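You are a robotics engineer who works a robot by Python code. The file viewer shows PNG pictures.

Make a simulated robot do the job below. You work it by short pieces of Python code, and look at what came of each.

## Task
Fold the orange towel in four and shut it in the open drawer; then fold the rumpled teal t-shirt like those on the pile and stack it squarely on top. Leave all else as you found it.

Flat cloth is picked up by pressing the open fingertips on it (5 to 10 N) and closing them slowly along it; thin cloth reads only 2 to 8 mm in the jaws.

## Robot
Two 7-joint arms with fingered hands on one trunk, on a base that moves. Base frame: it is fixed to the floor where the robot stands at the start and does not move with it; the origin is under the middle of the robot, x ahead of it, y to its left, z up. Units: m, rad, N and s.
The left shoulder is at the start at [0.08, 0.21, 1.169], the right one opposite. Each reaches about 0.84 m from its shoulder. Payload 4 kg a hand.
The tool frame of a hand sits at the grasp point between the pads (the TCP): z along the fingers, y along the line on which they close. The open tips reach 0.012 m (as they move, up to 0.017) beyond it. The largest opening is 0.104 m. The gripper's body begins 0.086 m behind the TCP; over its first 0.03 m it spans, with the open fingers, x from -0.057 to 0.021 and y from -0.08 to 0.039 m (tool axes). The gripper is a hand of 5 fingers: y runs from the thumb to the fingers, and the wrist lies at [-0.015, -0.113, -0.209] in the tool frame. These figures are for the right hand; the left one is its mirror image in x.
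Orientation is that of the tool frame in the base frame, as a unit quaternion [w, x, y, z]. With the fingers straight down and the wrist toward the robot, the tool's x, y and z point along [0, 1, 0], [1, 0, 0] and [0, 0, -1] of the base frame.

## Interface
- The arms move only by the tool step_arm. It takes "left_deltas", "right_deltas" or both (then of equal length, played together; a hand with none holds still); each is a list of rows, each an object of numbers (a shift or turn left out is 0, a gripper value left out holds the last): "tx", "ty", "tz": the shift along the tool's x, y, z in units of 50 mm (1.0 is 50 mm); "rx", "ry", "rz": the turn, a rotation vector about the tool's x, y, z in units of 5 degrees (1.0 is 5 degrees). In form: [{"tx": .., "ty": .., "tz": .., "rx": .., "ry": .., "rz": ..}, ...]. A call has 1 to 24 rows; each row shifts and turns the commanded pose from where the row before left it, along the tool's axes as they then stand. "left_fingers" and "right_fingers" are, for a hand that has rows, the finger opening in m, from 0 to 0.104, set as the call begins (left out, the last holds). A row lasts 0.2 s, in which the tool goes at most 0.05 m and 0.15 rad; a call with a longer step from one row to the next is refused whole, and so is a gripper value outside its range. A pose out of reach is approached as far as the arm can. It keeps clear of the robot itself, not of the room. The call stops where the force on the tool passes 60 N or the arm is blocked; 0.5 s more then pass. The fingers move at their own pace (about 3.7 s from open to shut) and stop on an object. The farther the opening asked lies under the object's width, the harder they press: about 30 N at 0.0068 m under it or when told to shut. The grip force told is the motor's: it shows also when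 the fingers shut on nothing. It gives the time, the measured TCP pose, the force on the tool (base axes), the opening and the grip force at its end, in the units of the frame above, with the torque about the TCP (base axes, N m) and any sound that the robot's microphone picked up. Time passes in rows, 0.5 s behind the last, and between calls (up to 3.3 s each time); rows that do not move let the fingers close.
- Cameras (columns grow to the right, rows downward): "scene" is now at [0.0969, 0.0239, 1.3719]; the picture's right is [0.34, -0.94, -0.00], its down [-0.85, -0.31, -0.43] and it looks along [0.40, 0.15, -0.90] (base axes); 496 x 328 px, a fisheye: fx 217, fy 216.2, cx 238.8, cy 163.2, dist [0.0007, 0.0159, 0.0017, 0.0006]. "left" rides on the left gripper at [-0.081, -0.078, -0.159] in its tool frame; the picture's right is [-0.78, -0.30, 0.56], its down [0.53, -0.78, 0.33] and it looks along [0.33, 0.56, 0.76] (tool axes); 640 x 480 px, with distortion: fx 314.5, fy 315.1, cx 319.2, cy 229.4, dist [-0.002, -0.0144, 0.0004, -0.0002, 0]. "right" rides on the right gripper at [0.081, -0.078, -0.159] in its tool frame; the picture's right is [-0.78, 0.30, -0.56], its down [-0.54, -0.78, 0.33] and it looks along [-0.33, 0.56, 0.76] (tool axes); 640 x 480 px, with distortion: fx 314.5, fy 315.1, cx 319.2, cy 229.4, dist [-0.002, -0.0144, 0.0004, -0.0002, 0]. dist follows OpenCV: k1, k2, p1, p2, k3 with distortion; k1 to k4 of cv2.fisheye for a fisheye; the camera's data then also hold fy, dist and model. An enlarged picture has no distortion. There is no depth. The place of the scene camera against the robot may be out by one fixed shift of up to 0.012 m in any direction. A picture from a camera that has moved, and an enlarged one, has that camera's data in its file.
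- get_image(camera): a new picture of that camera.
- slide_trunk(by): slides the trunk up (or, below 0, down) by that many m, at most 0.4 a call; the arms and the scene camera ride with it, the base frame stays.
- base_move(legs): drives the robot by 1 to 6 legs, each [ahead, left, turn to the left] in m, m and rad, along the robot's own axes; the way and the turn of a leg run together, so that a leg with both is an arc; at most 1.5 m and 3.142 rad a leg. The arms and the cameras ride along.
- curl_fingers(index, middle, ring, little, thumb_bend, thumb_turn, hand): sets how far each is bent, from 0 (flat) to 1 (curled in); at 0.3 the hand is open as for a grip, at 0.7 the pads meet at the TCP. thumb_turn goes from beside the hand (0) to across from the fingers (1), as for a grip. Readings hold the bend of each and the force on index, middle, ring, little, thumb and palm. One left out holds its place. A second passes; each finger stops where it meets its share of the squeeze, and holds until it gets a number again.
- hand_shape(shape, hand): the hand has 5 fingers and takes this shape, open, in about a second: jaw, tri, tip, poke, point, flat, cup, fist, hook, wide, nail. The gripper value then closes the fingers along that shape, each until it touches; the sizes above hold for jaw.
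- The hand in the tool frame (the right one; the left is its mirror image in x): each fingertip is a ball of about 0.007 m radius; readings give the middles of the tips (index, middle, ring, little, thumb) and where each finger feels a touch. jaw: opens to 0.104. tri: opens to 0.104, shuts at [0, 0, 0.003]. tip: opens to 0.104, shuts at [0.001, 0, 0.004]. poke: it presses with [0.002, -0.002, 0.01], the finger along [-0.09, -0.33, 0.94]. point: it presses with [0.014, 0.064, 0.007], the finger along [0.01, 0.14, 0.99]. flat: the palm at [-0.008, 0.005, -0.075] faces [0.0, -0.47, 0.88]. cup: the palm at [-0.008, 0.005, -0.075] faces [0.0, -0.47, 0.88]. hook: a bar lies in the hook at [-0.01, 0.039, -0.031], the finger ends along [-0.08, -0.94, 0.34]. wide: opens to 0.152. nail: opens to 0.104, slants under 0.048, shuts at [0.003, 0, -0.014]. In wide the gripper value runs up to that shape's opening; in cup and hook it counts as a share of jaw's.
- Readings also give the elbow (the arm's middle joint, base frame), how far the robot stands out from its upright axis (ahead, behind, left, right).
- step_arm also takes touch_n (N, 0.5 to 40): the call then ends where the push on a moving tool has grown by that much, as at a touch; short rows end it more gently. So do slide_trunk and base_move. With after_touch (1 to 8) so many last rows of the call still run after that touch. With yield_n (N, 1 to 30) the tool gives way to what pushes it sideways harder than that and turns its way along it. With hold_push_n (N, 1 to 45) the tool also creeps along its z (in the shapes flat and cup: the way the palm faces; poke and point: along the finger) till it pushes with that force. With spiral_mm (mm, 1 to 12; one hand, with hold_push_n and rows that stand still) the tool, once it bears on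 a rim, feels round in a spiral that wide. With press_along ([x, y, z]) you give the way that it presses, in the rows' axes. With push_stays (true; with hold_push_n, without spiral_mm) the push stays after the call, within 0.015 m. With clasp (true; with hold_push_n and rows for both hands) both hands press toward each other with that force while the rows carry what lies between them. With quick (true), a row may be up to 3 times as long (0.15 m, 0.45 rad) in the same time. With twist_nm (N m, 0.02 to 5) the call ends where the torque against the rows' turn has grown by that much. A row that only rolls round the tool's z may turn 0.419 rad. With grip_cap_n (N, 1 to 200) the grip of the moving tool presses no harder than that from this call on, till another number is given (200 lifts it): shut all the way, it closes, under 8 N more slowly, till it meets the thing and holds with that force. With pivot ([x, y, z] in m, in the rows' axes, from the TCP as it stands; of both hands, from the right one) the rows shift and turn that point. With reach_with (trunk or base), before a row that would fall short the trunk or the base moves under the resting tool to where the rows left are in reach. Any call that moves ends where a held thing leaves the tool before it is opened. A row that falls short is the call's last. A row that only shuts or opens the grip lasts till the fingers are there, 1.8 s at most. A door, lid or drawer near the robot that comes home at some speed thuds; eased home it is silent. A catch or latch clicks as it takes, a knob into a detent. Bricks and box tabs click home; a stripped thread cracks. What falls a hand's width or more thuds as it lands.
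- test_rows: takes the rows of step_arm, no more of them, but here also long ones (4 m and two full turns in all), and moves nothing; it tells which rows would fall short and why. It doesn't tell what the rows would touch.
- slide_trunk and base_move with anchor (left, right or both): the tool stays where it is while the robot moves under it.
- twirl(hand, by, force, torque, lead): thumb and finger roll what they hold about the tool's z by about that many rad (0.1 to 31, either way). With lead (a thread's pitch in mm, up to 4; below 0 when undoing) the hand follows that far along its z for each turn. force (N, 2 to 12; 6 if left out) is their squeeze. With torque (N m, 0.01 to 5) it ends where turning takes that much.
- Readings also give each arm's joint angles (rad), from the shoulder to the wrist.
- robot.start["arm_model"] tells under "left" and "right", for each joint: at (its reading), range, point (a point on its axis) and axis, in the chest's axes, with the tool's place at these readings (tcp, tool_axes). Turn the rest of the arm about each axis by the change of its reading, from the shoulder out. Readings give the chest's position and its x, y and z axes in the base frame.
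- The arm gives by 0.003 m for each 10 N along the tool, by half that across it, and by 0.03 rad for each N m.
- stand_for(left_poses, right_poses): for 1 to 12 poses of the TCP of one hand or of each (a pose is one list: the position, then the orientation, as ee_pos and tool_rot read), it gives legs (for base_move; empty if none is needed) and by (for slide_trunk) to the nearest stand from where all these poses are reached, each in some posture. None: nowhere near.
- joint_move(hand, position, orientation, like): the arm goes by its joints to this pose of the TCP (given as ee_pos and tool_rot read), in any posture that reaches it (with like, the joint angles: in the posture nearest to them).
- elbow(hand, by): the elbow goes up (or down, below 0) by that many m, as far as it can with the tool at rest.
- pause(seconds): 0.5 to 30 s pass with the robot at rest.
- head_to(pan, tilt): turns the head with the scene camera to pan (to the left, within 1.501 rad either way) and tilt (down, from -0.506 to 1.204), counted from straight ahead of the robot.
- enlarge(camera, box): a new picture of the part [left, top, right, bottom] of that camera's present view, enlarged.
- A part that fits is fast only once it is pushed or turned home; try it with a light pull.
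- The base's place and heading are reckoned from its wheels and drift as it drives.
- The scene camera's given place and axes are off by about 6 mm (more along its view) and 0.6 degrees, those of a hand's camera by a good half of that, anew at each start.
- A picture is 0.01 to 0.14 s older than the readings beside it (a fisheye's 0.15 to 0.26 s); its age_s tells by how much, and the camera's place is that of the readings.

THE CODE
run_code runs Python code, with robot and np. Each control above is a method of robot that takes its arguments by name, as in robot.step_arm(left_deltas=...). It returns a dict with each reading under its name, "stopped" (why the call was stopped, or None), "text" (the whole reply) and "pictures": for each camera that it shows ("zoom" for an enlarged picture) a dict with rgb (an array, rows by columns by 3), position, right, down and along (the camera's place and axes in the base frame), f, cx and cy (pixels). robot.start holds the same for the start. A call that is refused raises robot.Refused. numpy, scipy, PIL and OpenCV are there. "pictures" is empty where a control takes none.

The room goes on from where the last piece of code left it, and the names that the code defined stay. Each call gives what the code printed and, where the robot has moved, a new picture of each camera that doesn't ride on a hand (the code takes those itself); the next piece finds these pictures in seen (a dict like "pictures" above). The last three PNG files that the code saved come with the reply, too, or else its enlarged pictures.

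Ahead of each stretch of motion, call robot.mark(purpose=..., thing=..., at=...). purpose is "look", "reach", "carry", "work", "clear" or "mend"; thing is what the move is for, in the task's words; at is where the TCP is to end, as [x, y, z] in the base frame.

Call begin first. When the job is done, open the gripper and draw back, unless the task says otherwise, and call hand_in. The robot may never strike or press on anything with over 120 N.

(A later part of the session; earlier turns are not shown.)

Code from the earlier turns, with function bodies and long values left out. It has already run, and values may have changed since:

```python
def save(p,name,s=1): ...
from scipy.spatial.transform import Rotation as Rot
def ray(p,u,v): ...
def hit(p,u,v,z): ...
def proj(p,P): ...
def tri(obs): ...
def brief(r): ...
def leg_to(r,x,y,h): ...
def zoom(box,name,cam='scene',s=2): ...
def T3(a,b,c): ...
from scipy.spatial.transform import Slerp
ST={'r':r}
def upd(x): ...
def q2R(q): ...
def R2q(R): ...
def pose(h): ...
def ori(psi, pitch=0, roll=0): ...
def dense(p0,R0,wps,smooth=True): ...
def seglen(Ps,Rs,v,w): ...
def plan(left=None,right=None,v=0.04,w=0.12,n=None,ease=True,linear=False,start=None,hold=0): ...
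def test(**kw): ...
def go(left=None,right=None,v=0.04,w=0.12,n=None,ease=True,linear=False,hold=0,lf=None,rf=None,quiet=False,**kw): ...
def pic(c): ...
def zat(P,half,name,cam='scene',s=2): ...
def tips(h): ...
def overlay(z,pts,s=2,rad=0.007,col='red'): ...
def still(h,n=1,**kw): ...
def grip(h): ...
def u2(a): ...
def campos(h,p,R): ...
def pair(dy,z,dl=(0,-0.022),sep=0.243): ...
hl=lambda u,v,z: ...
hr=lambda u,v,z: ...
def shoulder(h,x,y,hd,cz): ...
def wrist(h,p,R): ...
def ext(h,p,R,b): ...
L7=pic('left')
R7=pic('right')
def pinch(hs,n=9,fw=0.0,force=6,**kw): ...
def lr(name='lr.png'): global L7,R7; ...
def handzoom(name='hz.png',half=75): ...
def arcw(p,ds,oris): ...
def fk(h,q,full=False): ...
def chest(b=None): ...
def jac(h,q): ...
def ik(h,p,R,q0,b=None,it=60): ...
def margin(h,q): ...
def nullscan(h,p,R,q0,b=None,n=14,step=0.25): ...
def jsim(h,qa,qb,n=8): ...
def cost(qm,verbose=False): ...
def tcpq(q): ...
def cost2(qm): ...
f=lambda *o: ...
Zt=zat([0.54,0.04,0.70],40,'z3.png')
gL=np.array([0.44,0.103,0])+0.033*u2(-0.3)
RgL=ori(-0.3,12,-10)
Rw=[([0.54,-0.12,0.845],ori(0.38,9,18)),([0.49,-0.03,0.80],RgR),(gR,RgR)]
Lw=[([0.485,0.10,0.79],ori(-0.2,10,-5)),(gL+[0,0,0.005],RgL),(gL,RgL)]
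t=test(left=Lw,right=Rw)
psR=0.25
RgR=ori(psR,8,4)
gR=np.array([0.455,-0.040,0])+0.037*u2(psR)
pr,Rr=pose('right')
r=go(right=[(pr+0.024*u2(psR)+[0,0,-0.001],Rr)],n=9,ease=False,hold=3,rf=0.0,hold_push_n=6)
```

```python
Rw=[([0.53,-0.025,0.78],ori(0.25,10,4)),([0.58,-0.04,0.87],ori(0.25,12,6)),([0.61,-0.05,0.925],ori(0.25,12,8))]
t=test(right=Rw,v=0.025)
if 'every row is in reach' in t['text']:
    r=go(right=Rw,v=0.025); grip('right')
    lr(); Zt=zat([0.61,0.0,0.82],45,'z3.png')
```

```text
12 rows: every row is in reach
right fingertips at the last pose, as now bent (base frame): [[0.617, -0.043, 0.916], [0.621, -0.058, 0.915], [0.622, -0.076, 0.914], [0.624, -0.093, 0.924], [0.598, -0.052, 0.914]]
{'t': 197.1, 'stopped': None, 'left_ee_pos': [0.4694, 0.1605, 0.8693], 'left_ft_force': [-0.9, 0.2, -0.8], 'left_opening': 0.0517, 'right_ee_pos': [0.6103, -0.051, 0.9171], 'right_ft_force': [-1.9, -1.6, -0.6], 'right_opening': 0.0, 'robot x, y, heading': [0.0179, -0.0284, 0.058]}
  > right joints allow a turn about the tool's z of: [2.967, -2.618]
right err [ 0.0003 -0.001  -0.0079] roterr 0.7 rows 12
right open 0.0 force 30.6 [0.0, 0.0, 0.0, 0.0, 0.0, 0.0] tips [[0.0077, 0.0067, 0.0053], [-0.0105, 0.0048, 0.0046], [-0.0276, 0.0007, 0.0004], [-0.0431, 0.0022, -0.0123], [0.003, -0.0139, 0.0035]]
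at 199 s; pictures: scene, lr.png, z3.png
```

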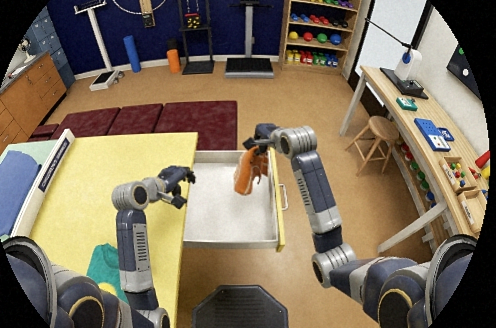

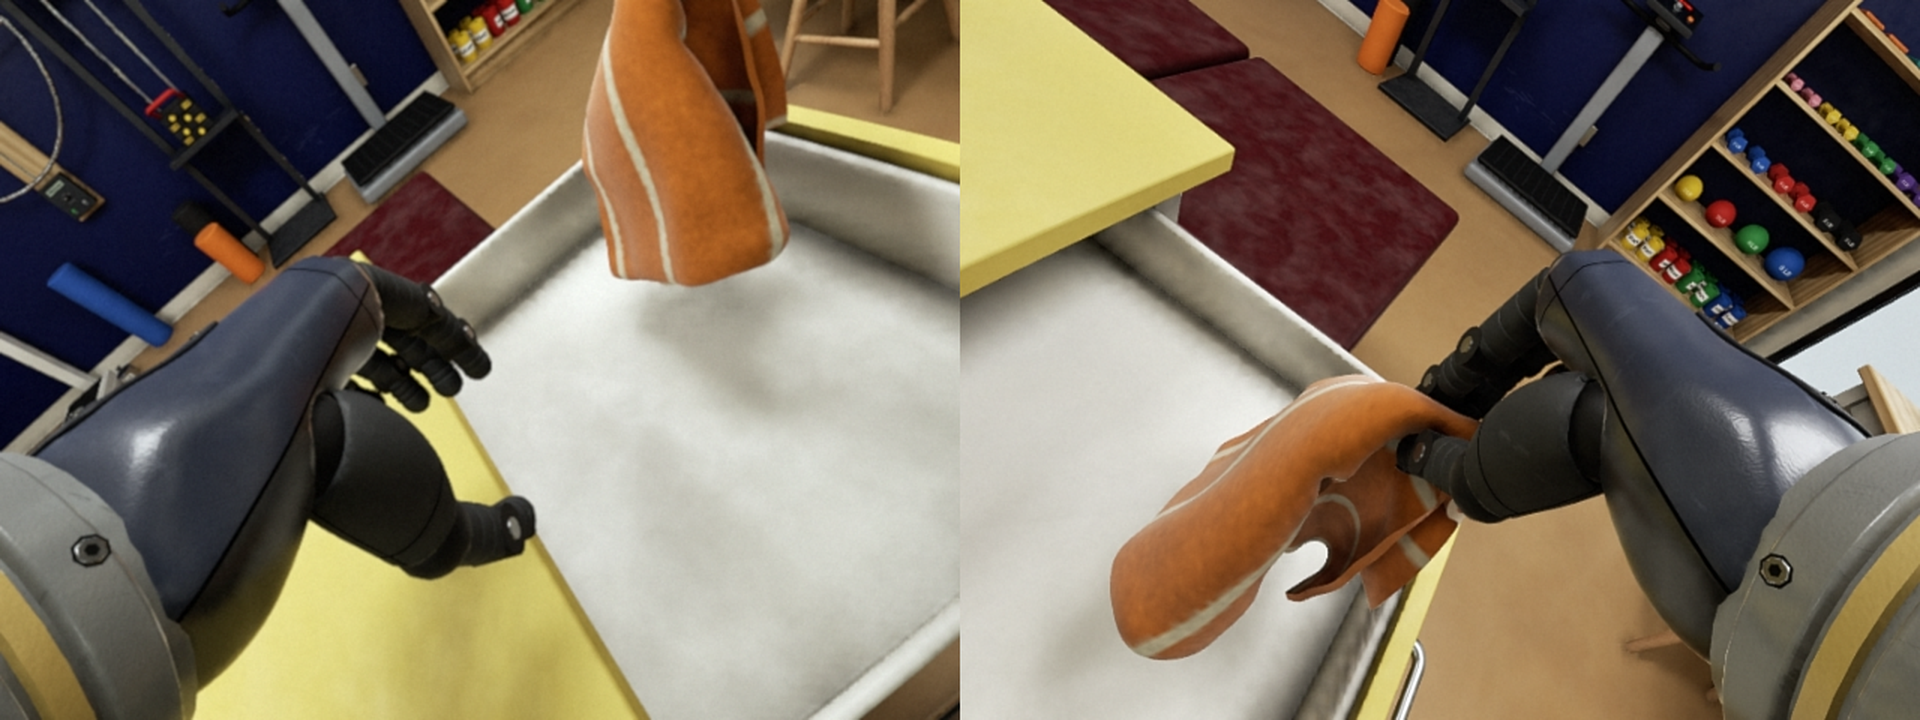

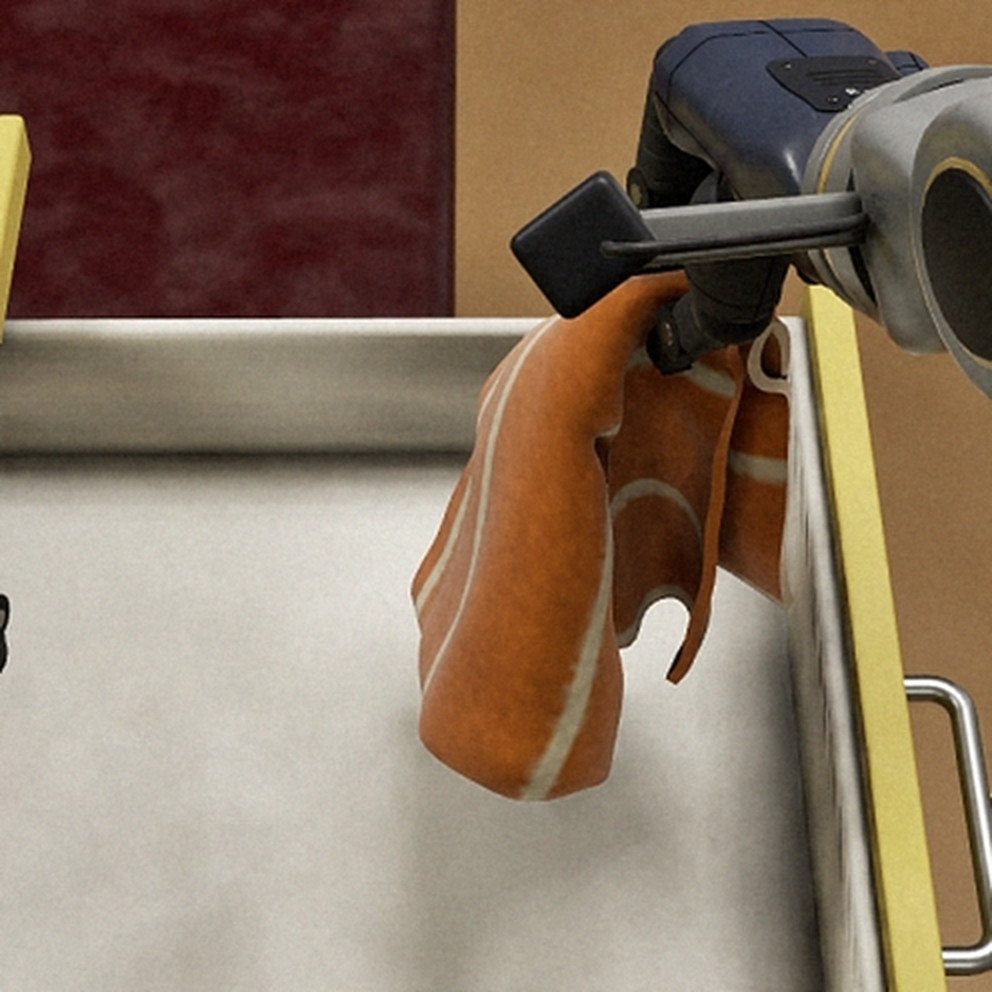

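```python
s3e=f((Zt,536/2,799/2),(L7,778/1.5,252/1.5),(R7,(1143-960)/1.5,652/1.5)); s4e=f((Zt,424/2,697/2),(L7,671/1.5,282/1.5)); s5e=f((Zt,417/2,612/2),(L7,619/1.5,276/1.5))
print(s3e,s4e,s5e)
print('mid s3',f((Zt,603/2,600/2),(R7,(1268-960)/1.5,553/1.5)),'kink',f((Zt,597/2,437/2),(R7,(1322-960)/1.5,484/1.5),(L7,683/1.5,36/1.5)))
print('bottom corner',f((Zt,675/2,683/2),(R7,(1295-960)/1.5,600/1.5)),'2nd corner',f((Zt,785/2,603/2),(R7,(1377-960)/1.5,608/1.5)))
ZL=zoom([340,0,560,200],'z1.png','left',1.4); ZR=zoom([80,230,360,450],'z2.png','right',1.4)
```

```text
(array([ 0.513, -0.017,  0.786]), [0.0019, 0.0032, 0.0019]) (array([0.564, 0.022, 0.759]), [0.004, 0.004]) (array([0.627, 0.03 , 0.723]), [0.0015, 0.0015])
mid s3 (array([ 0.564, -0.034,  0.83 ]), [0.0024, 0.0024]) kink (array([ 0.576, -0.03 ,  0.894]), [0.0035, 0.002, 0.0023])
bottom corner (array([ 0.573, -0.063,  0.769]), [0.0008, 0.0008]) 2nd corner (array([ 0.584, -0.097,  0.804]), [0.0009, 0.0009])
at 199 s; pictures: z1.png, z2.png
```

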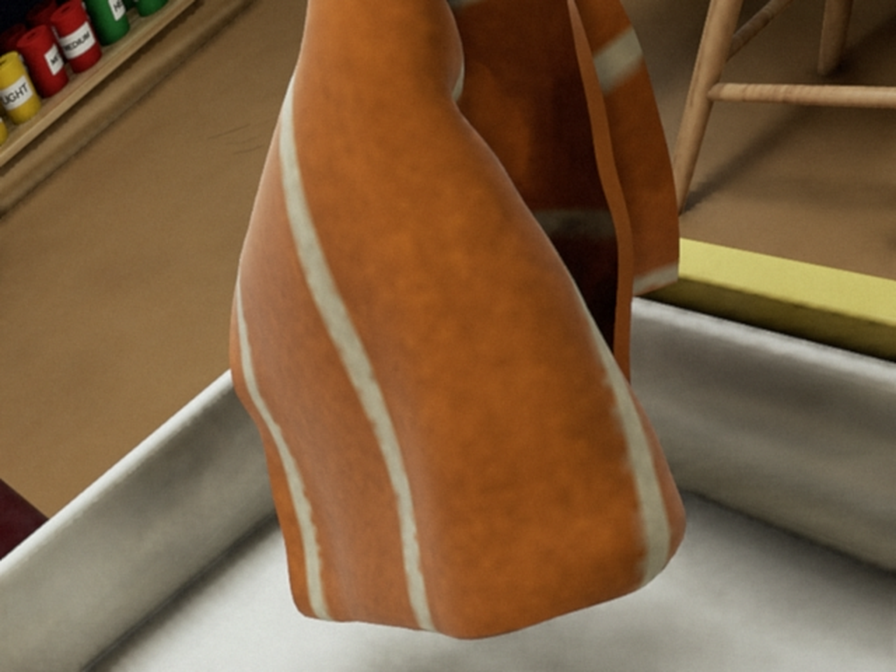

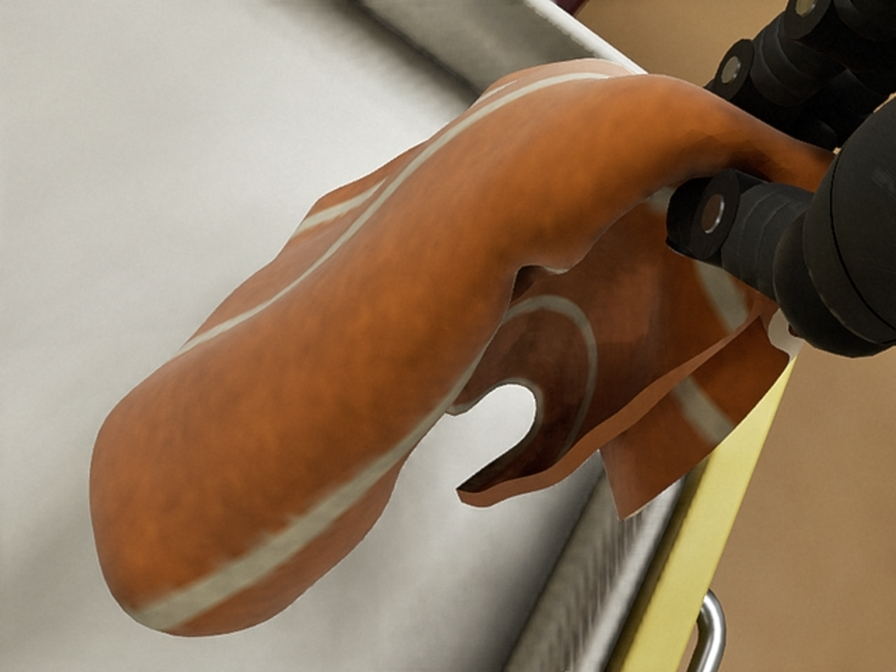

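```python
def frame(z,y):
    z=np.array(z,float);z/=np.linalg.norm(z);y=np.array(y,float);y-=z*(y@z);y/=np.linalg.norm(y);return np.array([np.cross(y,z),y,z]).T
Rg=frame([0.86,0.03,-0.5],[0.08,0.98,0.2]); print(Rg.round(2))
gL=np.array([0.558,-0.009,0.793]); pre=gL-0.075*Rg[:,2]
Rm=Slerp([0,1],Rot.from_matrix(np.array([pose('left')[1],Rg])))(0.65).as_matrix()
Lw=[([0.455,0.05,0.86],Rm),(pre,Rg)]
t=test(left=Lw+[(gL,Rg)]); print(wrist('left',pre,Rg),ST['r']['right_elbow'])
if 'every row is in reach' in t['text']:
    robot.mark(purpose='mend',thing='orange towel',at=gL.round(3).tolist())
    r=go(left=Lw,lf=0.088); print(r['left_joint angles'],r['left_elbow'])
    lr()
```

```text
[[-0.5   0.08  0.86]
 [ 0.21  0.98  0.03]
 [-0.84  0.2  -0.5 ]]
18 rows: every row is in reach
left fingertips at the last pose, as now bent (base frame): [[0.567, 0.022, 0.802], [0.558, 0.026, 0.788], [0.546, 0.029, 0.776], [0.529, 0.034, 0.77], [0.557, -0.042, 0.784]]
[ 0.29595577 -0.12474806  0.9006346 ] [0.2309, -0.233, 0.949]
{'t': 203.4, 'stopped': None, 'left_ee_pos': [0.4928, -0.0109, 0.8307], 'left_ft_force': [-1.5, -0.3, -2.2], 'left_opening': 0.0874, 'right_ee_pos': [0.6104, -0.0514, 0.9174], 'right_ft_force': [-0.2, -0.4, -2.2], 'right_opening': 0.0, 'robot x, y, heading': [0.0179, -0.0284, 0.058]}
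  > left joints allow a turn about the tool's z of: [6.283, -0.349]
left err [-0.0004  0.0004  0.    ] roterr 0.3 rows 16
[1.403, -0.529, -1.911, 1.073, -1.868, -1.278, 2.845] [0.053, 0.046, 0.963]
at 204 s; pictures: scene, lr.png
```

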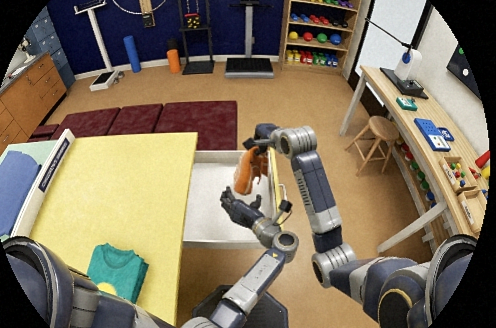

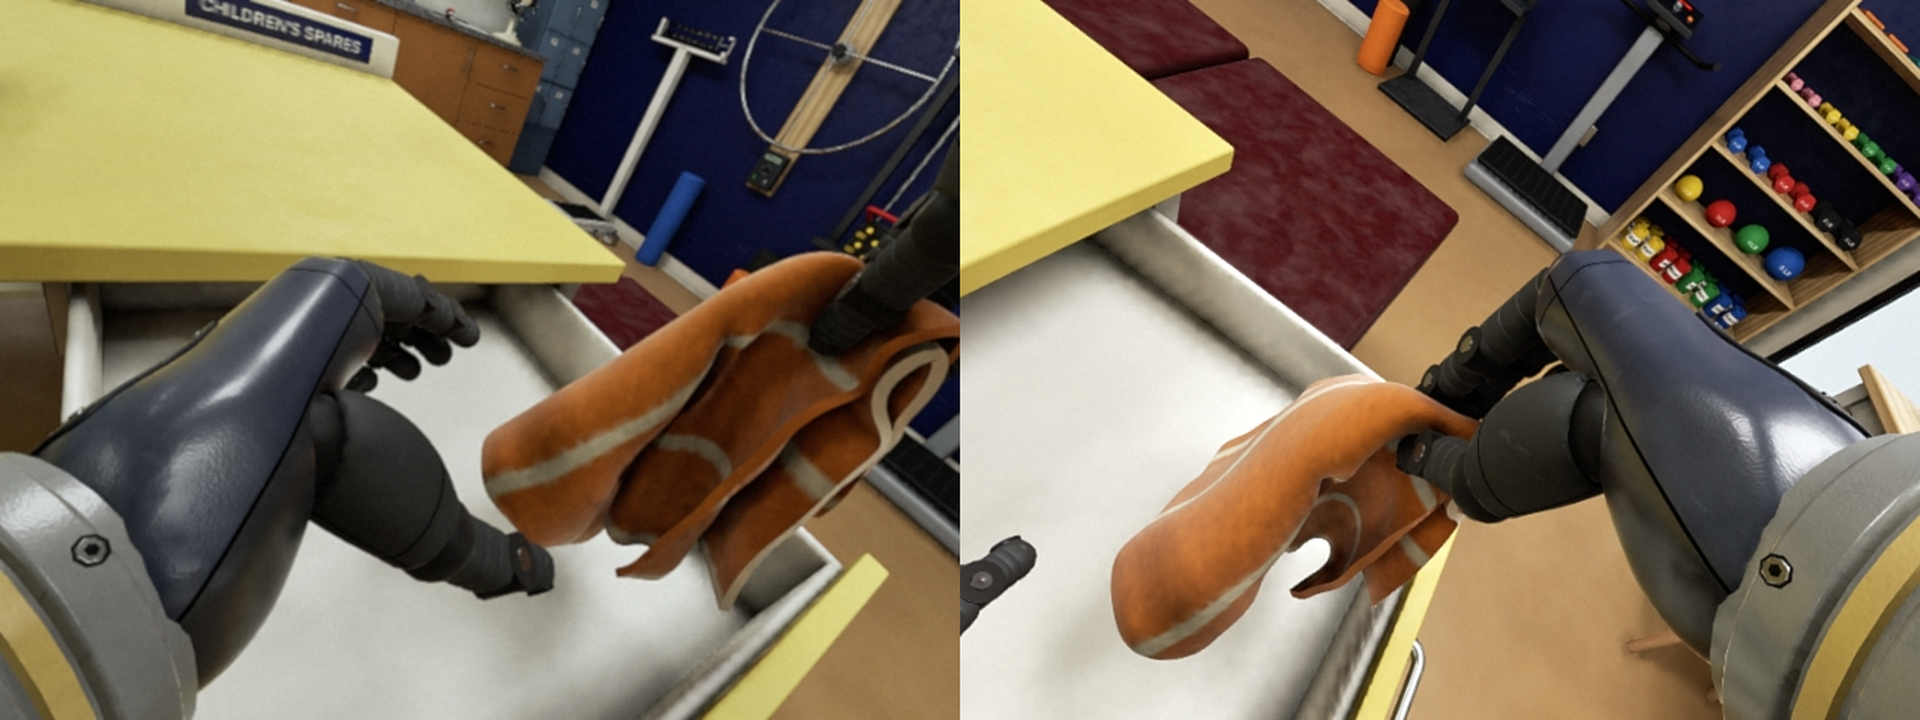

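```python
print(f((L7,490/1.5,488/1.5),(R7,(1143-960)/1.5,652/1.5)))
pr,Rr=pose('right')
Llev=ori(-0.28,25,-8); Rlev=ori(0.38,25,8)
Rm=Slerp([0,1],Rot.from_matrix(np.array([Rg,Llev])))(0.5).as_matrix()
Lw=[([0.595,0.06,0.825],Rm),([0.66,0.095,0.85],Llev)]
Rw=[([0.635,-0.055,0.895],ori(0.32,18,8)),([0.668,-0.05,0.85],Rlev)]
t=test(left=[(gL,Rg)]+Lw,right=[(pr,Rr)]+Rw,v=0.03)
```

```text
(array([ 0.513, -0.015,  0.79 ]), [0.0021, 0.0021])
18 rows: left hand would fall short: row 13, 15, 16, 17, 18 (row 13: joint 1 at its end (1 is at the shoulder); short by 0.008 m and 0.087 rad; another posture of the arm reaches the last pose; with reach_with the robot looks for a place from which the rows are in reach)
left fingertips at the last pose, as now bent (base frame): [[0.704, 0.076, 0.868], [0.709, 0.092, 0.866], [0.714, 0.108, 0.866], [0.71, 0.126, 0.877], [0.615, 0.107, 0.825]]
right fingertips at the last pose, as now bent (base frame): [[0.673, -0.039, 0.85], [0.679, -0.056, 0.846], [0.68, -0.074, 0.847], [0.684, -0.09, 0.856], [0.656, -0.05, 0.842]]
at 204 s; pictures: scene
```

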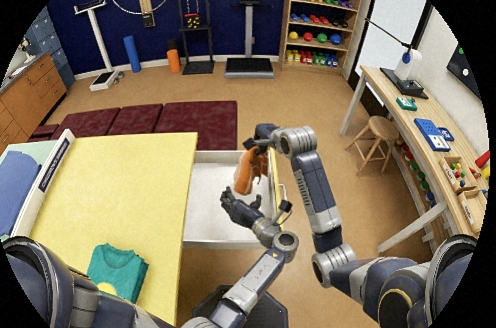

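```python
def tst(left=None,right=None,v=0.0495,w=0.148):
    # coarse long rows for testing
    a={}
    for h,wp in(('left',left),('right',right)):
        if not wp: continue
        p,R=pose(h); rows=[]
        for P_,R_ in wp:
            d=R.T@(np.array(P_)-p)/0.05; rv=np.degrees(Rot.from_matrix(R.T@R_).as_rotvec())/5
            rows.append(dict(tx=float(d[0]),ty=float(d[1]),tz=float(d[2]),rx=float(rv[0]),ry=float(rv[1]),rz=float(rv[2]))); p,R=np.array(P_,float),R_
        a[h+'_deltas']=rows
    t=robot.test_rows(**a); s='\n'.join(l for l in t['text'].split('\n') if 'fingertips' not in l); print(s); return 'every row is in reach' in s
for x0,pit,z0 in((0.50,8,0.83),(0.46,5,0.83),(0.53,20,0.83),(0.50,20,0.83),(0.47,0,0.83)):
    L1=ori(-0.28,pit,-8);R1_=ori(0.38,pit,8)
    Rm=Slerp([0,1],Rot.from_matrix(np.array([Rg,L1])))(0.5).as_matrix()
    print(x0,pit,end=' ')
    tst(left=[(gL,Rg),([(0.558+x0)/2-0.01,0.05,0.81],Rm),([x0,0.095,z0],L1),([0.66,0.095,0.83],Llev),([0.52,0.095,0.71],ori(-0.28,12,-8))],
        right=[(pr,Rr),([(0.61+x0)/2,-0.055,0.88],ori(0.32,10,8)),([x0+0.008,-0.05,z0],R1_),([0.668,-0.05,0.83],Rlev),([0.528,-0.05,0.71],ori(0.38,12,8))])
```

```text
0.5 8 every row is in reach
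0.46 5 every row is in reach
0.53 20 every row is in reach
0.5 20 every row is in reach
0.47 0 every row is in reach
at 204 s; pictures: scene
```

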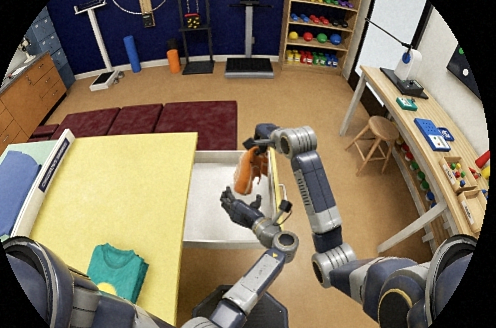

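```python
r=go(left=[(gL+[-0.002,0,0.003],Rg)],v=0.022)
r=still('left',1,left_fingers=0.0); r=still('left',1) if r['left_finger_force']<10 else r; grip('left')
lr()
L1=ori(-0.28,16,-8);R1_=ori(0.38,16,8)
Rm=Slerp([0,1],Rot.from_matrix(np.array([Rg,L1])))(0.5).as_matrix()
Lw=[([0.535,0.05,0.815],Rm),([0.53,0.095,0.85],L1)]; Rw=[([0.57,-0.055,0.895],ori(0.32,14,8)),([0.538,-0.05,0.85],R1_)]
test(left=Lw,right=Rw,v=0.03)
```

```text
{'t': 205.4, 'stopped': None, 'left_ee_pos': [0.5557, -0.0093, 0.7952], 'left_ft_force': [-1.4, -0.8, -2.5], 'left_opening': 0.0874, 'right_ee_pos': [0.6104, -0.0515, 0.9174], 'right_ft_force': [-0.2, -0.5, -2.3], 'right_opening': 0.0, 'robot x, y, heading': [0.0179, -0.0284, 0.058]}
  > left joints allow a turn about the tool's z of: [1.92, 0.0]
left err [-0.0003 -0.0003 -0.0008] roterr 0.4 rows 5
{'t': 209.3, 'stopped': None, 'left_ee_pos': [0.5557, -0.009, 0.7955], 'left_ft_force': [-1.5, -1.0, -2.2], 'left_opening': 0.0, 'right_ee_pos': [0.6104, -0.0515, 0.9174], 'right_ft_force': [-0.2, -0.3, -2.4], 'right_opening': 0.0, 'robot x, y, heading': [0.0179, -0.0284, 0.058]}
  > left joints allow a turn about the tool's z of: [1.92, 0.0]
left open 0.0 force 29.9 [0.1, 0.1, 0.0, 0.0, 0.1, 0.1] tips [[-0.0072, 0.0035, 0.0049], [0.012, 0.004, 0.0047], [0.0277, -0.0003, 0.0011], [0.0434, 0.0399, -0.0114], [-0.0002, -0.0155, 0.0031]]
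16 rows: every row is in reach
left fingertips at the last pose, as now bent (base frame): [[0.532, 0.086, 0.847], [0.538, 0.104, 0.845], [0.538, 0.121, 0.845], [0.577, 0.128, 0.866], [0.516, 0.098, 0.842]]
right fingertips at the last pose, as now bent (base frame): [[0.542, -0.04, 0.849], [0.548, -0.057, 0.846], [0.549, -0.075, 0.847], [0.555, -0.091, 0.857], [0.525, -0.051, 0.844]]
at 210 s; pictures: scene, lr.png
```

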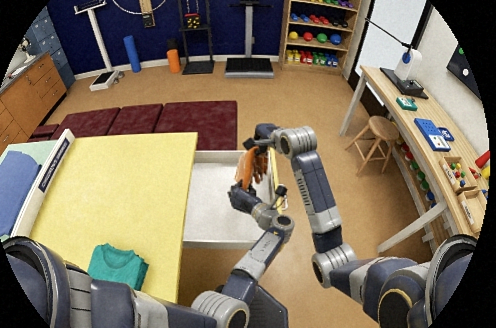

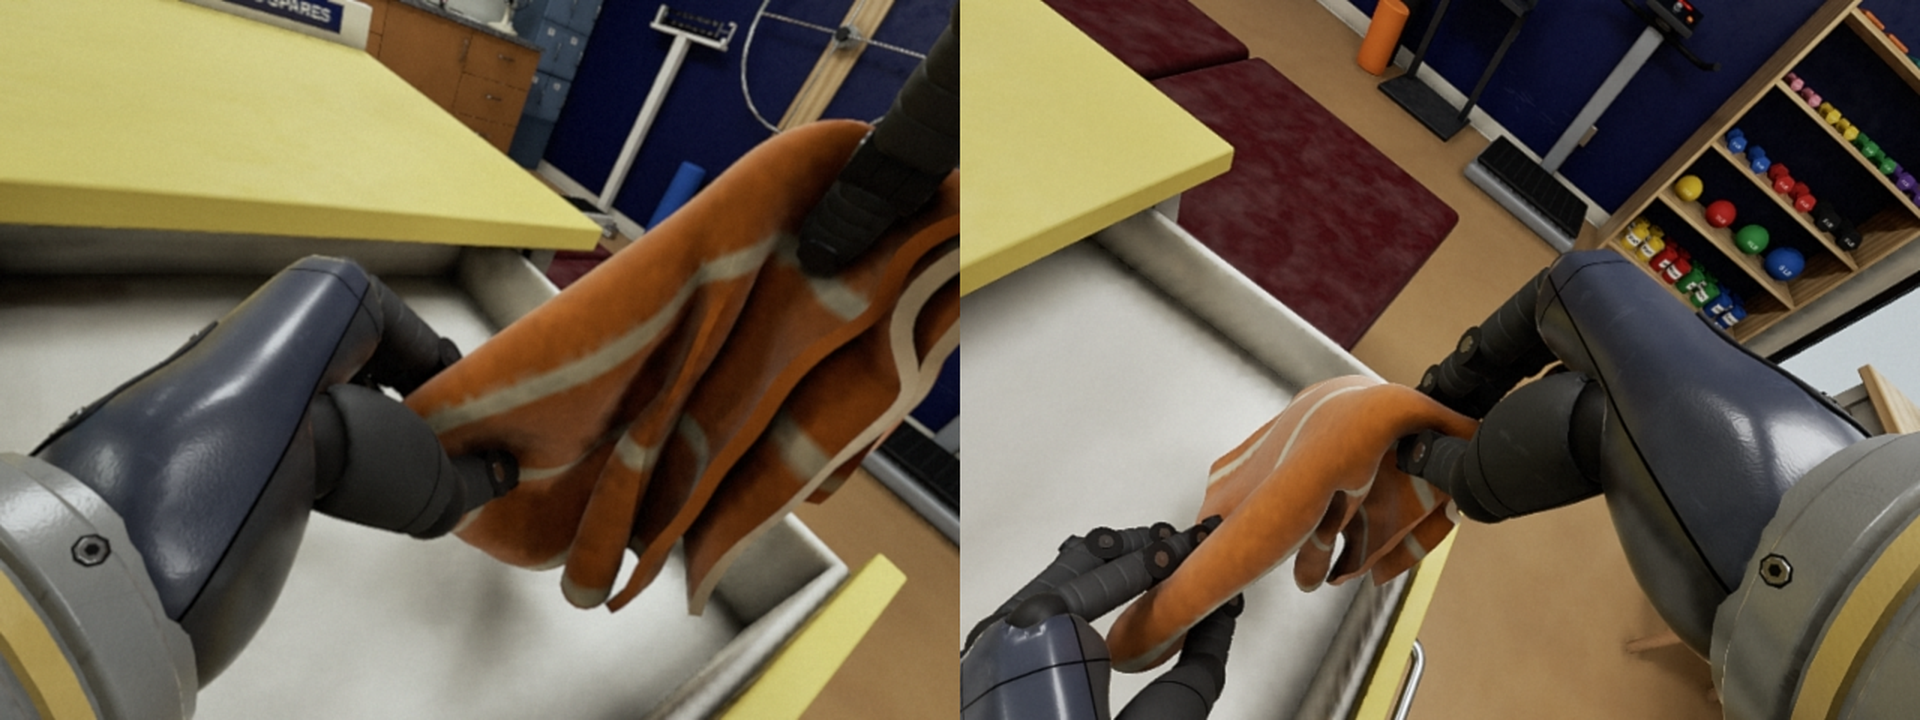

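```python
r=go(left=Lw,right=Rw,v=0.03); print(r['left_joint angles'],r['right_joint angles']); grip('left')
lr(); Zt=zat([0.56,0.02,0.78],45,'z3.png')
```

```text
{'t': 213.6, 'stopped': None, 'left_ee_pos': [0.5296, 0.0954, 0.8498], 'left_ft_force': [-1.1, -1.2, -2.0], 'left_opening': 0.0, 'right_ee_pos': [0.5372, -0.0489, 0.8506], 'right_ft_force': [0.6, -0.4, 1.0], 'right_opening': 0.0, 'robot x, y, heading': [0.0179, -0.0284, 0.058]}
  > left joints allow a turn about the tool's z of: [5.585, -2.618]
  > right joints allow a turn about the tool's z of: [3.491, -3.316]
left err [-0.0004  0.0004 -0.0002] roterr 0.4 rows 16
right err [-0.0008  0.0011  0.0006] roterr 0.3 rows 16
[0.913, 1.138, -2.033, 1.728, 0.131, -0.557, 1.337] [0.101, 0.113, -0.342, 1.714, 0.258, -0.913, -0.099]
left open 0.0 force 29.7 [0.0, 0.1, 0.0, 0.1, 0.0, 0.0] tips [[-0.0072, 0.0035, 0.0049], [0.0115, 0.003, 0.0044], [0.0264, 0.0, 0.0005], [0.0434, 0.0399, -0.0114], [-0.0021, -0.0143, 0.0043]]
at 215 s; pictures: scene, lr.png, z3.png
```

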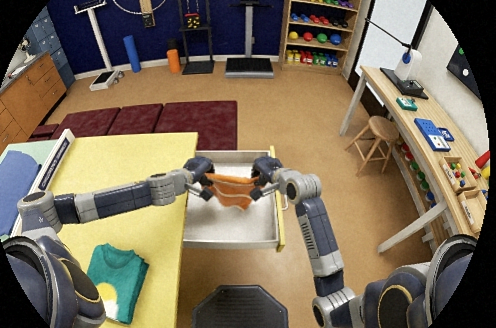

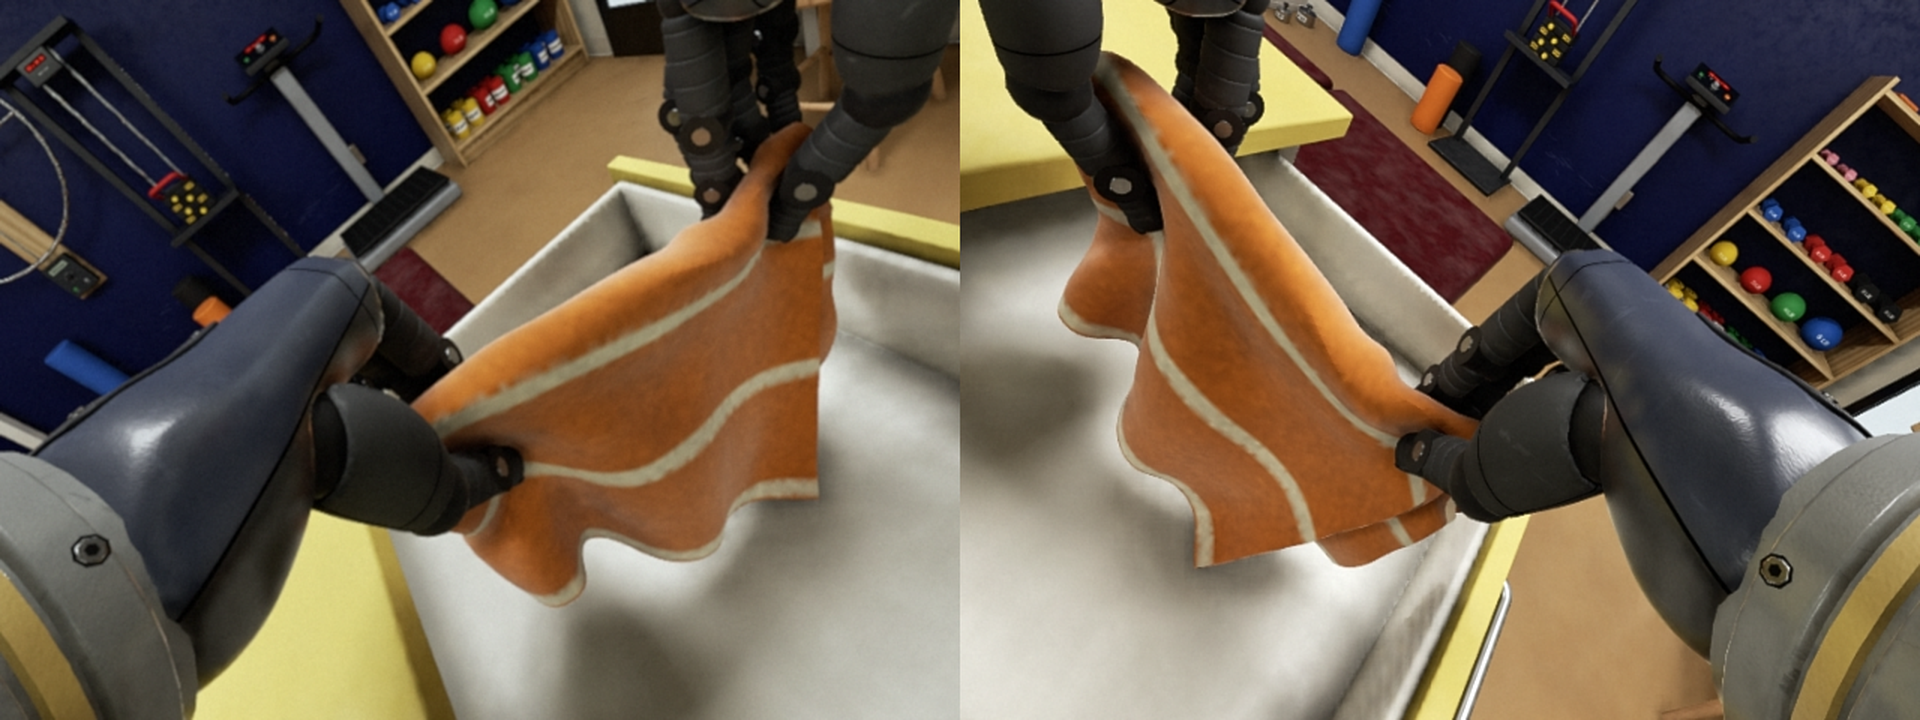

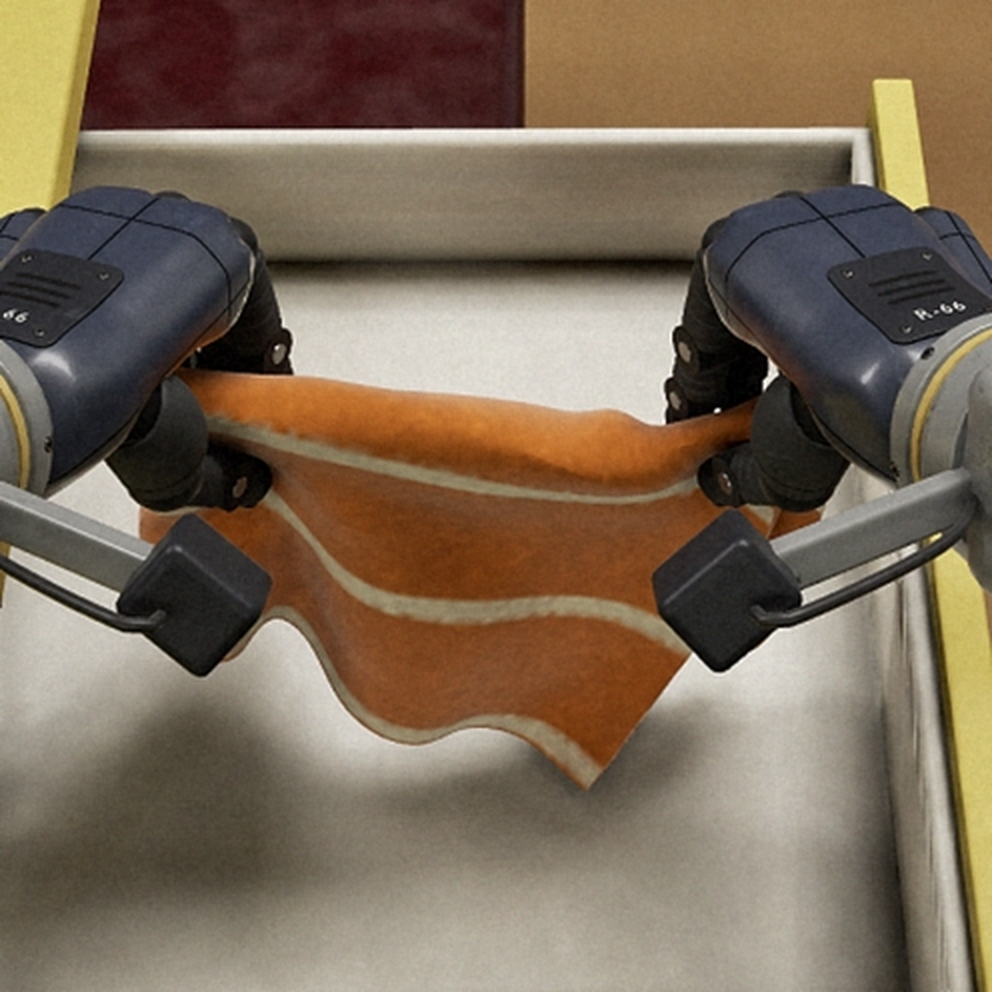

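```python
print('bottom corner',f((Zt,590/2,792/2),(L7,818/1.5,498/1.5),(R7,(1198-960)/1.5,567/1.5)),'wave',f((L7,560/1.5,606/1.5),(R7,(1066-960)/1.5,322/1.5)))
yl,yr=0.097,-0.05
Ls=[([0.68,yl,0.812],ori(-0.2,24,0))]; Rs=[([0.685,yr,0.852],ori(0.42,24,8))]
Ll=[([0.62,yl-0.003,0.785],ori(-0.2,24,0)),([0.565,yl-0.005,0.748],ori(-0.2,20,0)),([0.53,yl-0.006,0.724],ori(-0.2,14,0))]
Rl_=[([0.62,yr-0.003,0.823],ori(0.42,24,8)),([0.55,yr-0.006,0.775],ori(0.42,20,8)),([0.50,yr-0.008,0.735],ori(0.42,14,8))]
ok=tst(left=Ls+Ll,right=Rs+Rl_)
if ok:
    robot.mark(purpose='carry',thing='orange towel',at=[0.485,-0.058,0.712])
    r=go(left=[([0.62,yl,0.825],ori(-0.22,21,-2))]+Ls,right=[([0.625,yr,0.862],ori(0.41,21,8))]+Rs,v=0.025)
    lr()
```

```text
bottom corner (array([ 0.488, -0.013,  0.699]), [0.0033, 0.0035, 0.0026]) wave (array([0.507, 0.128, 0.744]), [0.0017, 0.0017])
every row is in reach
{'t': 217.6, 'stopped': None, 'left_ee_pos': [0.6799, 0.0964, 0.8115], 'left_ft_force': [-1.4, -0.2, -1.6], 'left_opening': 0.0, 'right_ee_pos': [0.6857, -0.0505, 0.8521], 'right_ft_force': [-3.2, 1.5, -1.2], 'right_opening': 0.0, 'robot x, y, heading': [0.0179, -0.0284, 0.058]}
  > left joints allow a turn about the tool's z of: [1.745, -2.094]
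  > right joints allow a turn about the tool's z of: [2.443, -1.396]
left err [-0.0001 -0.0006 -0.0005] roterr 0.3 rows 8
right err [ 0.0007 -0.0005  0.0001] roterr 0.2 rows 8
at 219 s; pictures: scene, lr.png
```

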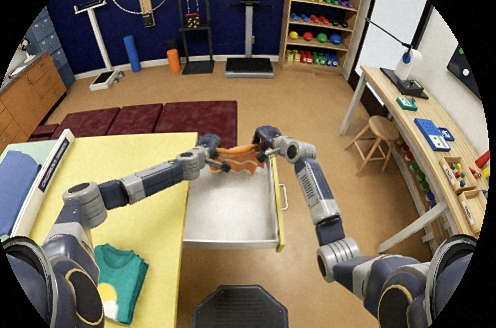

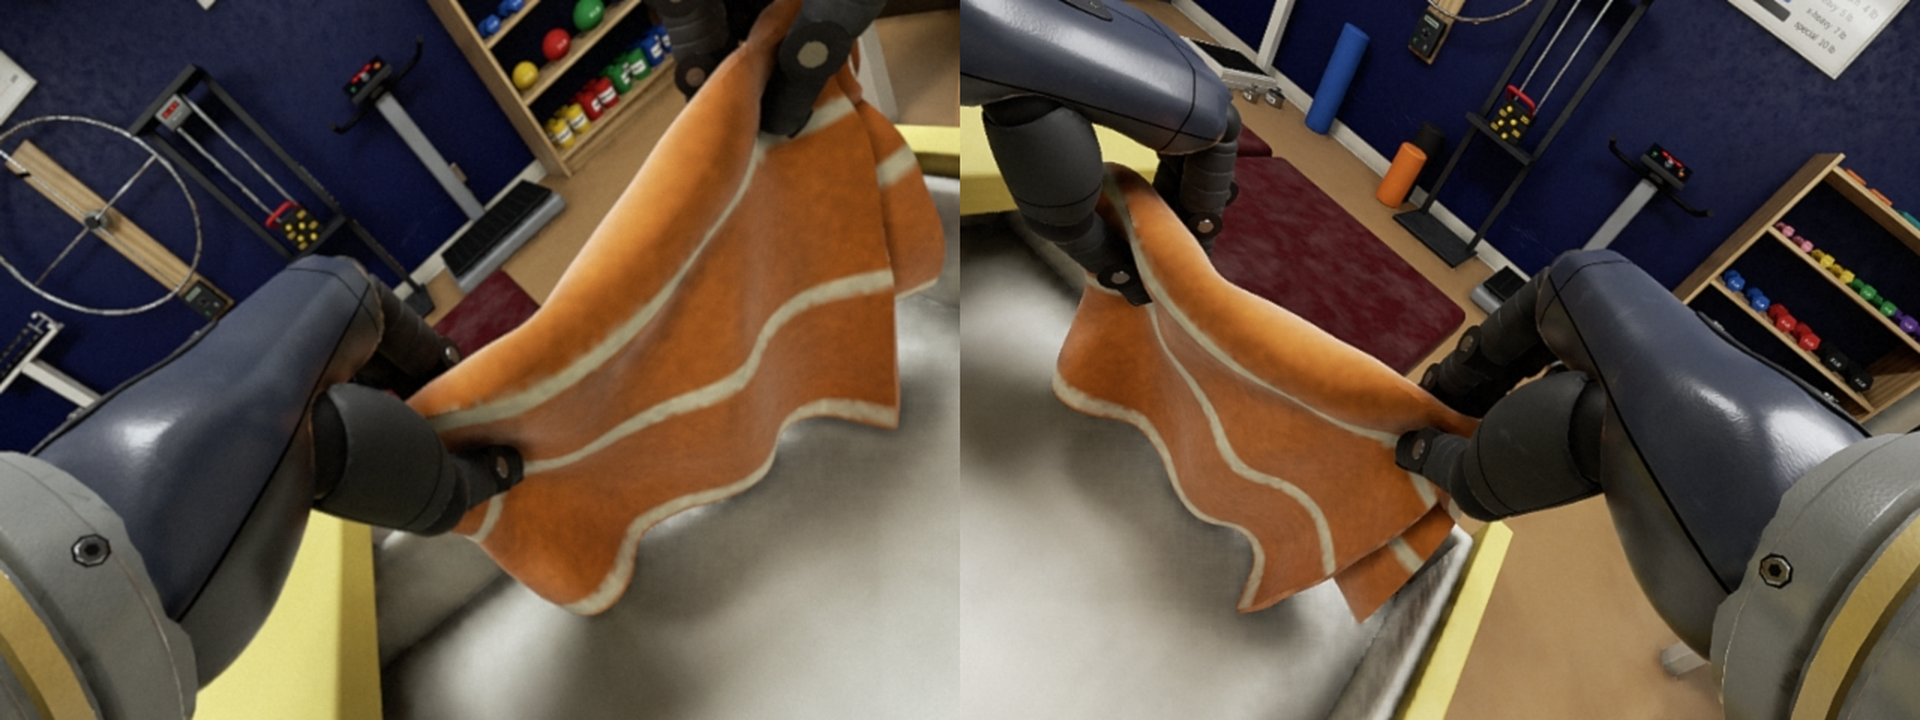

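```python
Ll=[([0.615,yl-0.003,0.787],ori(-0.2,26,0)),([0.56,yl-0.005,0.757],ori(-0.2,24,0))]
Rl_=[([0.615,yr-0.003,0.826],ori(0.42,26,8)),([0.55,yr-0.006,0.787],ori(0.42,24,8))]
r=go(left=Ll,right=Rl_,v=0.02)
lr()
```

```text
{'t': 221.3, 'stopped': None, 'left_ee_pos': [0.5604, 0.093, 0.7577], 'left_ft_force': [0.1, -1.2, -2.5], 'left_opening': 0.0, 'right_ee_pos': [0.55, -0.0553, 0.7875], 'right_ft_force': [1.3, 0.2, 0.7], 'right_opening': 0.0, 'robot x, y, heading': [0.0179, -0.0284, 0.058]}
  > left joints allow a turn about the tool's z of: [5.585, -2.793]
  > right joints allow a turn about the tool's z of: [0.0, -3.316]
left err [0.0004 0.001  0.0007] roterr 0.6 rows 10
right err [0.     0.0007 0.0005] roterr 0.3 rows 10
at 221 s; pictures: scene, lr.png
```

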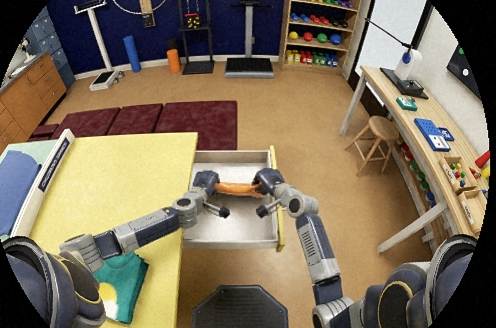

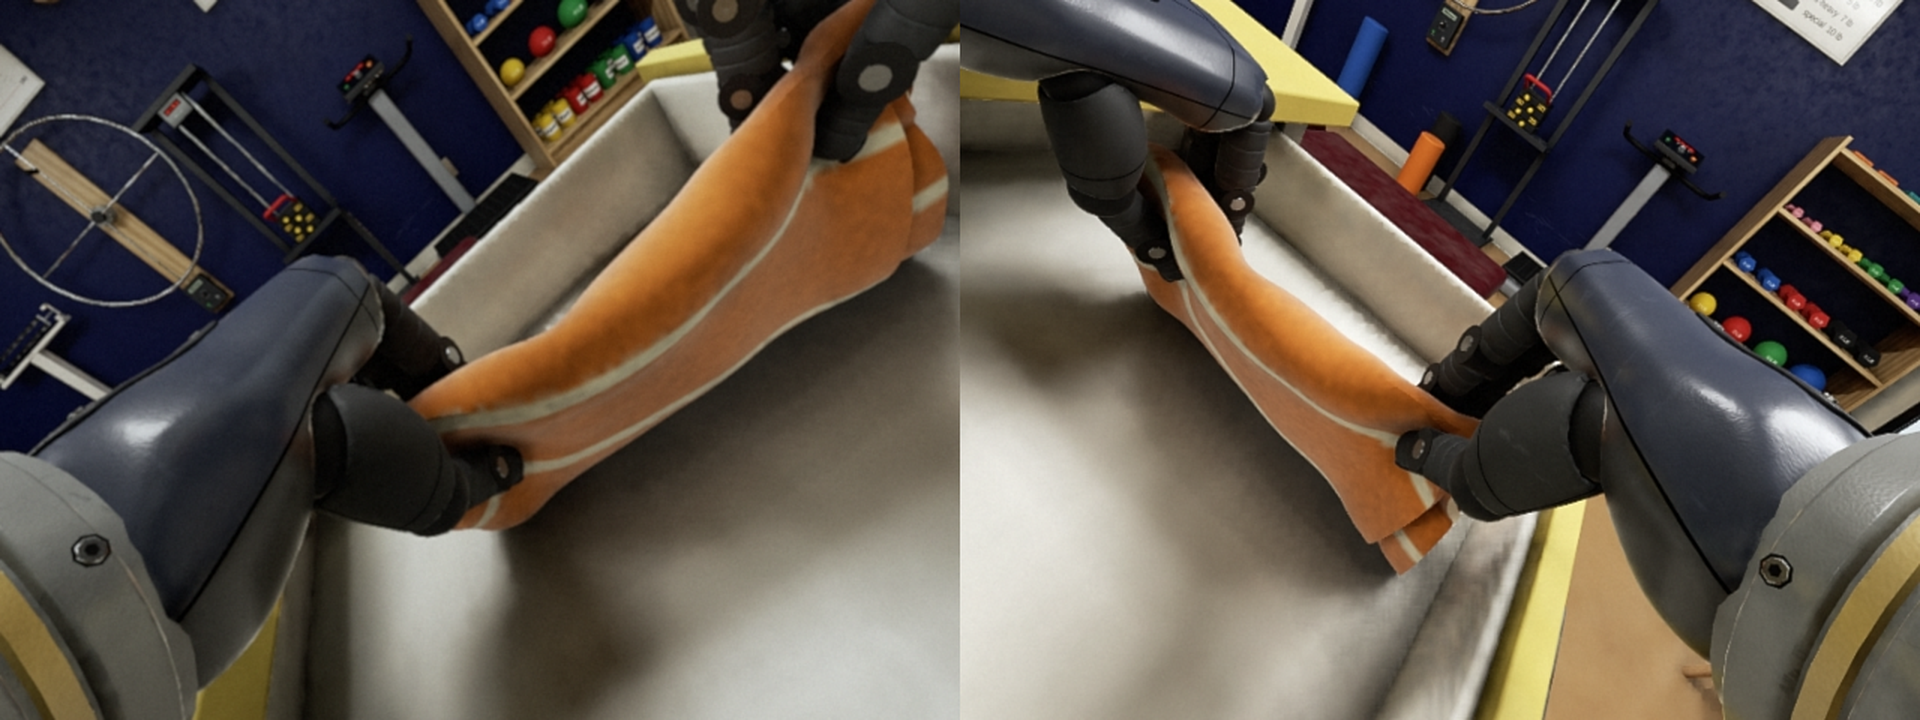

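```python
Ll=[([0.53,0.091,0.735],ori(-0.2,18,0)),([0.508,0.09,0.717],ori(-0.2,11,0))]
Rl_=[([0.505,-0.057,0.748],ori(0.42,18,8)),([0.478,-0.058,0.717],ori(0.42,11,8))]
r=go(left=Ll,right=Rl_,v=0.018)
robot.mark(purpose='clear',thing='orange towel',at=[0.45,-0.2,0.86])
r=still(['left','right'],1,left_fingers=0.055,right_fingers=0.05)
Lw=[([0.495,0.09,0.77],ori(-0.2,8,0)),([0.47,0.12,0.87],ori(-0.15,5,0)),([0.44,0.20,0.96],ori(0.0,5,0))]
Rw=[([0.468,-0.06,0.77],ori(0.42,8,8)),([0.47,-0.10,0.845],ori(0.38,8,12)),([0.53,-0.22,0.85],ori(0.3,8,25))]
r=go(left=Lw,right=Rw,v=0.035); print(r['left_joint angles'],r['right_joint angles'])
lr(); Zt=zat([0.53,0.02,0.70],36,'z3.png')
```

```text
{'t': 223.5, 'stopped': None, 'left_ee_pos': [0.5079, 0.0892, 0.7171], 'left_ft_force': [1.4, -1.5, -0.2], 'left_opening': 0.0, 'right_ee_pos': [0.4782, -0.058, 0.7175], 'right_ft_force': [0.0, -0.4, 2.2], 'right_opening': 0.0, 'robot x, y, heading': [0.0179, -0.0284, 0.058]}
  > left joints allow a turn about the tool's z of: [5.76, -2.793]
  > right joints allow a turn about the tool's z of: [0.175, -3.142]
left err [-0.0001 -0.0008  0.0001] roterr 0.3 rows 8
right err [0.0002 0.     0.0005] roterr 0.4 rows 8
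{'t': 224.6, 'stopped': None, 'left_ee_pos': [0.508, 0.0894, 0.7171], 'left_ft_force': [1.5, -0.5, -0.4], 'left_opening': 0.0552, 'right_ee_pos': [0.4776, -0.0579, 0.7169], 'right_ft_force': [-0.5, -0.2, 0.0], 'right_opening': 0.0508, 'robot x, y, heading': [0.0179, -0.0284, 0.058]}
  > left joints allow a turn about the tool's z of: [5.76, -2.793]
  > right joints allow a turn about the tool's z of: [0.175, -3.142]
{'t': 227.2, 'stopped': None, 'left_ee_pos': [0.4393, 0.1993, 0.9603], 'left_ft_force': [0.0, -2.1, -1.2], 'left_opening': 0.0552, 'right_ee_pos': [0.5312, -0.2198, 0.8501], 'right_ft_force': [-2.4, 2.1, -0.2], 'right_opening': 0.0506, 'robot x, y, heading': [0.0179, -0.0284, 0.058]}
  > left joints allow a turn about the tool's z of: [0.698, -1.745]
  > right joints allow a turn about the tool's z of: [1.92, -2.618]
left err [-0.0007 -0.0007  0.0003] roterr 0.5 rows 10
right err [0.0012 0.0002 0.0001] roterr 0.5 rows 10
[1.216, 1.347, -1.787, 2.229, 0.606, -1.161, 1.127] [0.475, 0.251, -0.042, 1.552, 0.801, -1.395, -0.539]
at 227 s; pictures: scene, lr.png, z3.png
```

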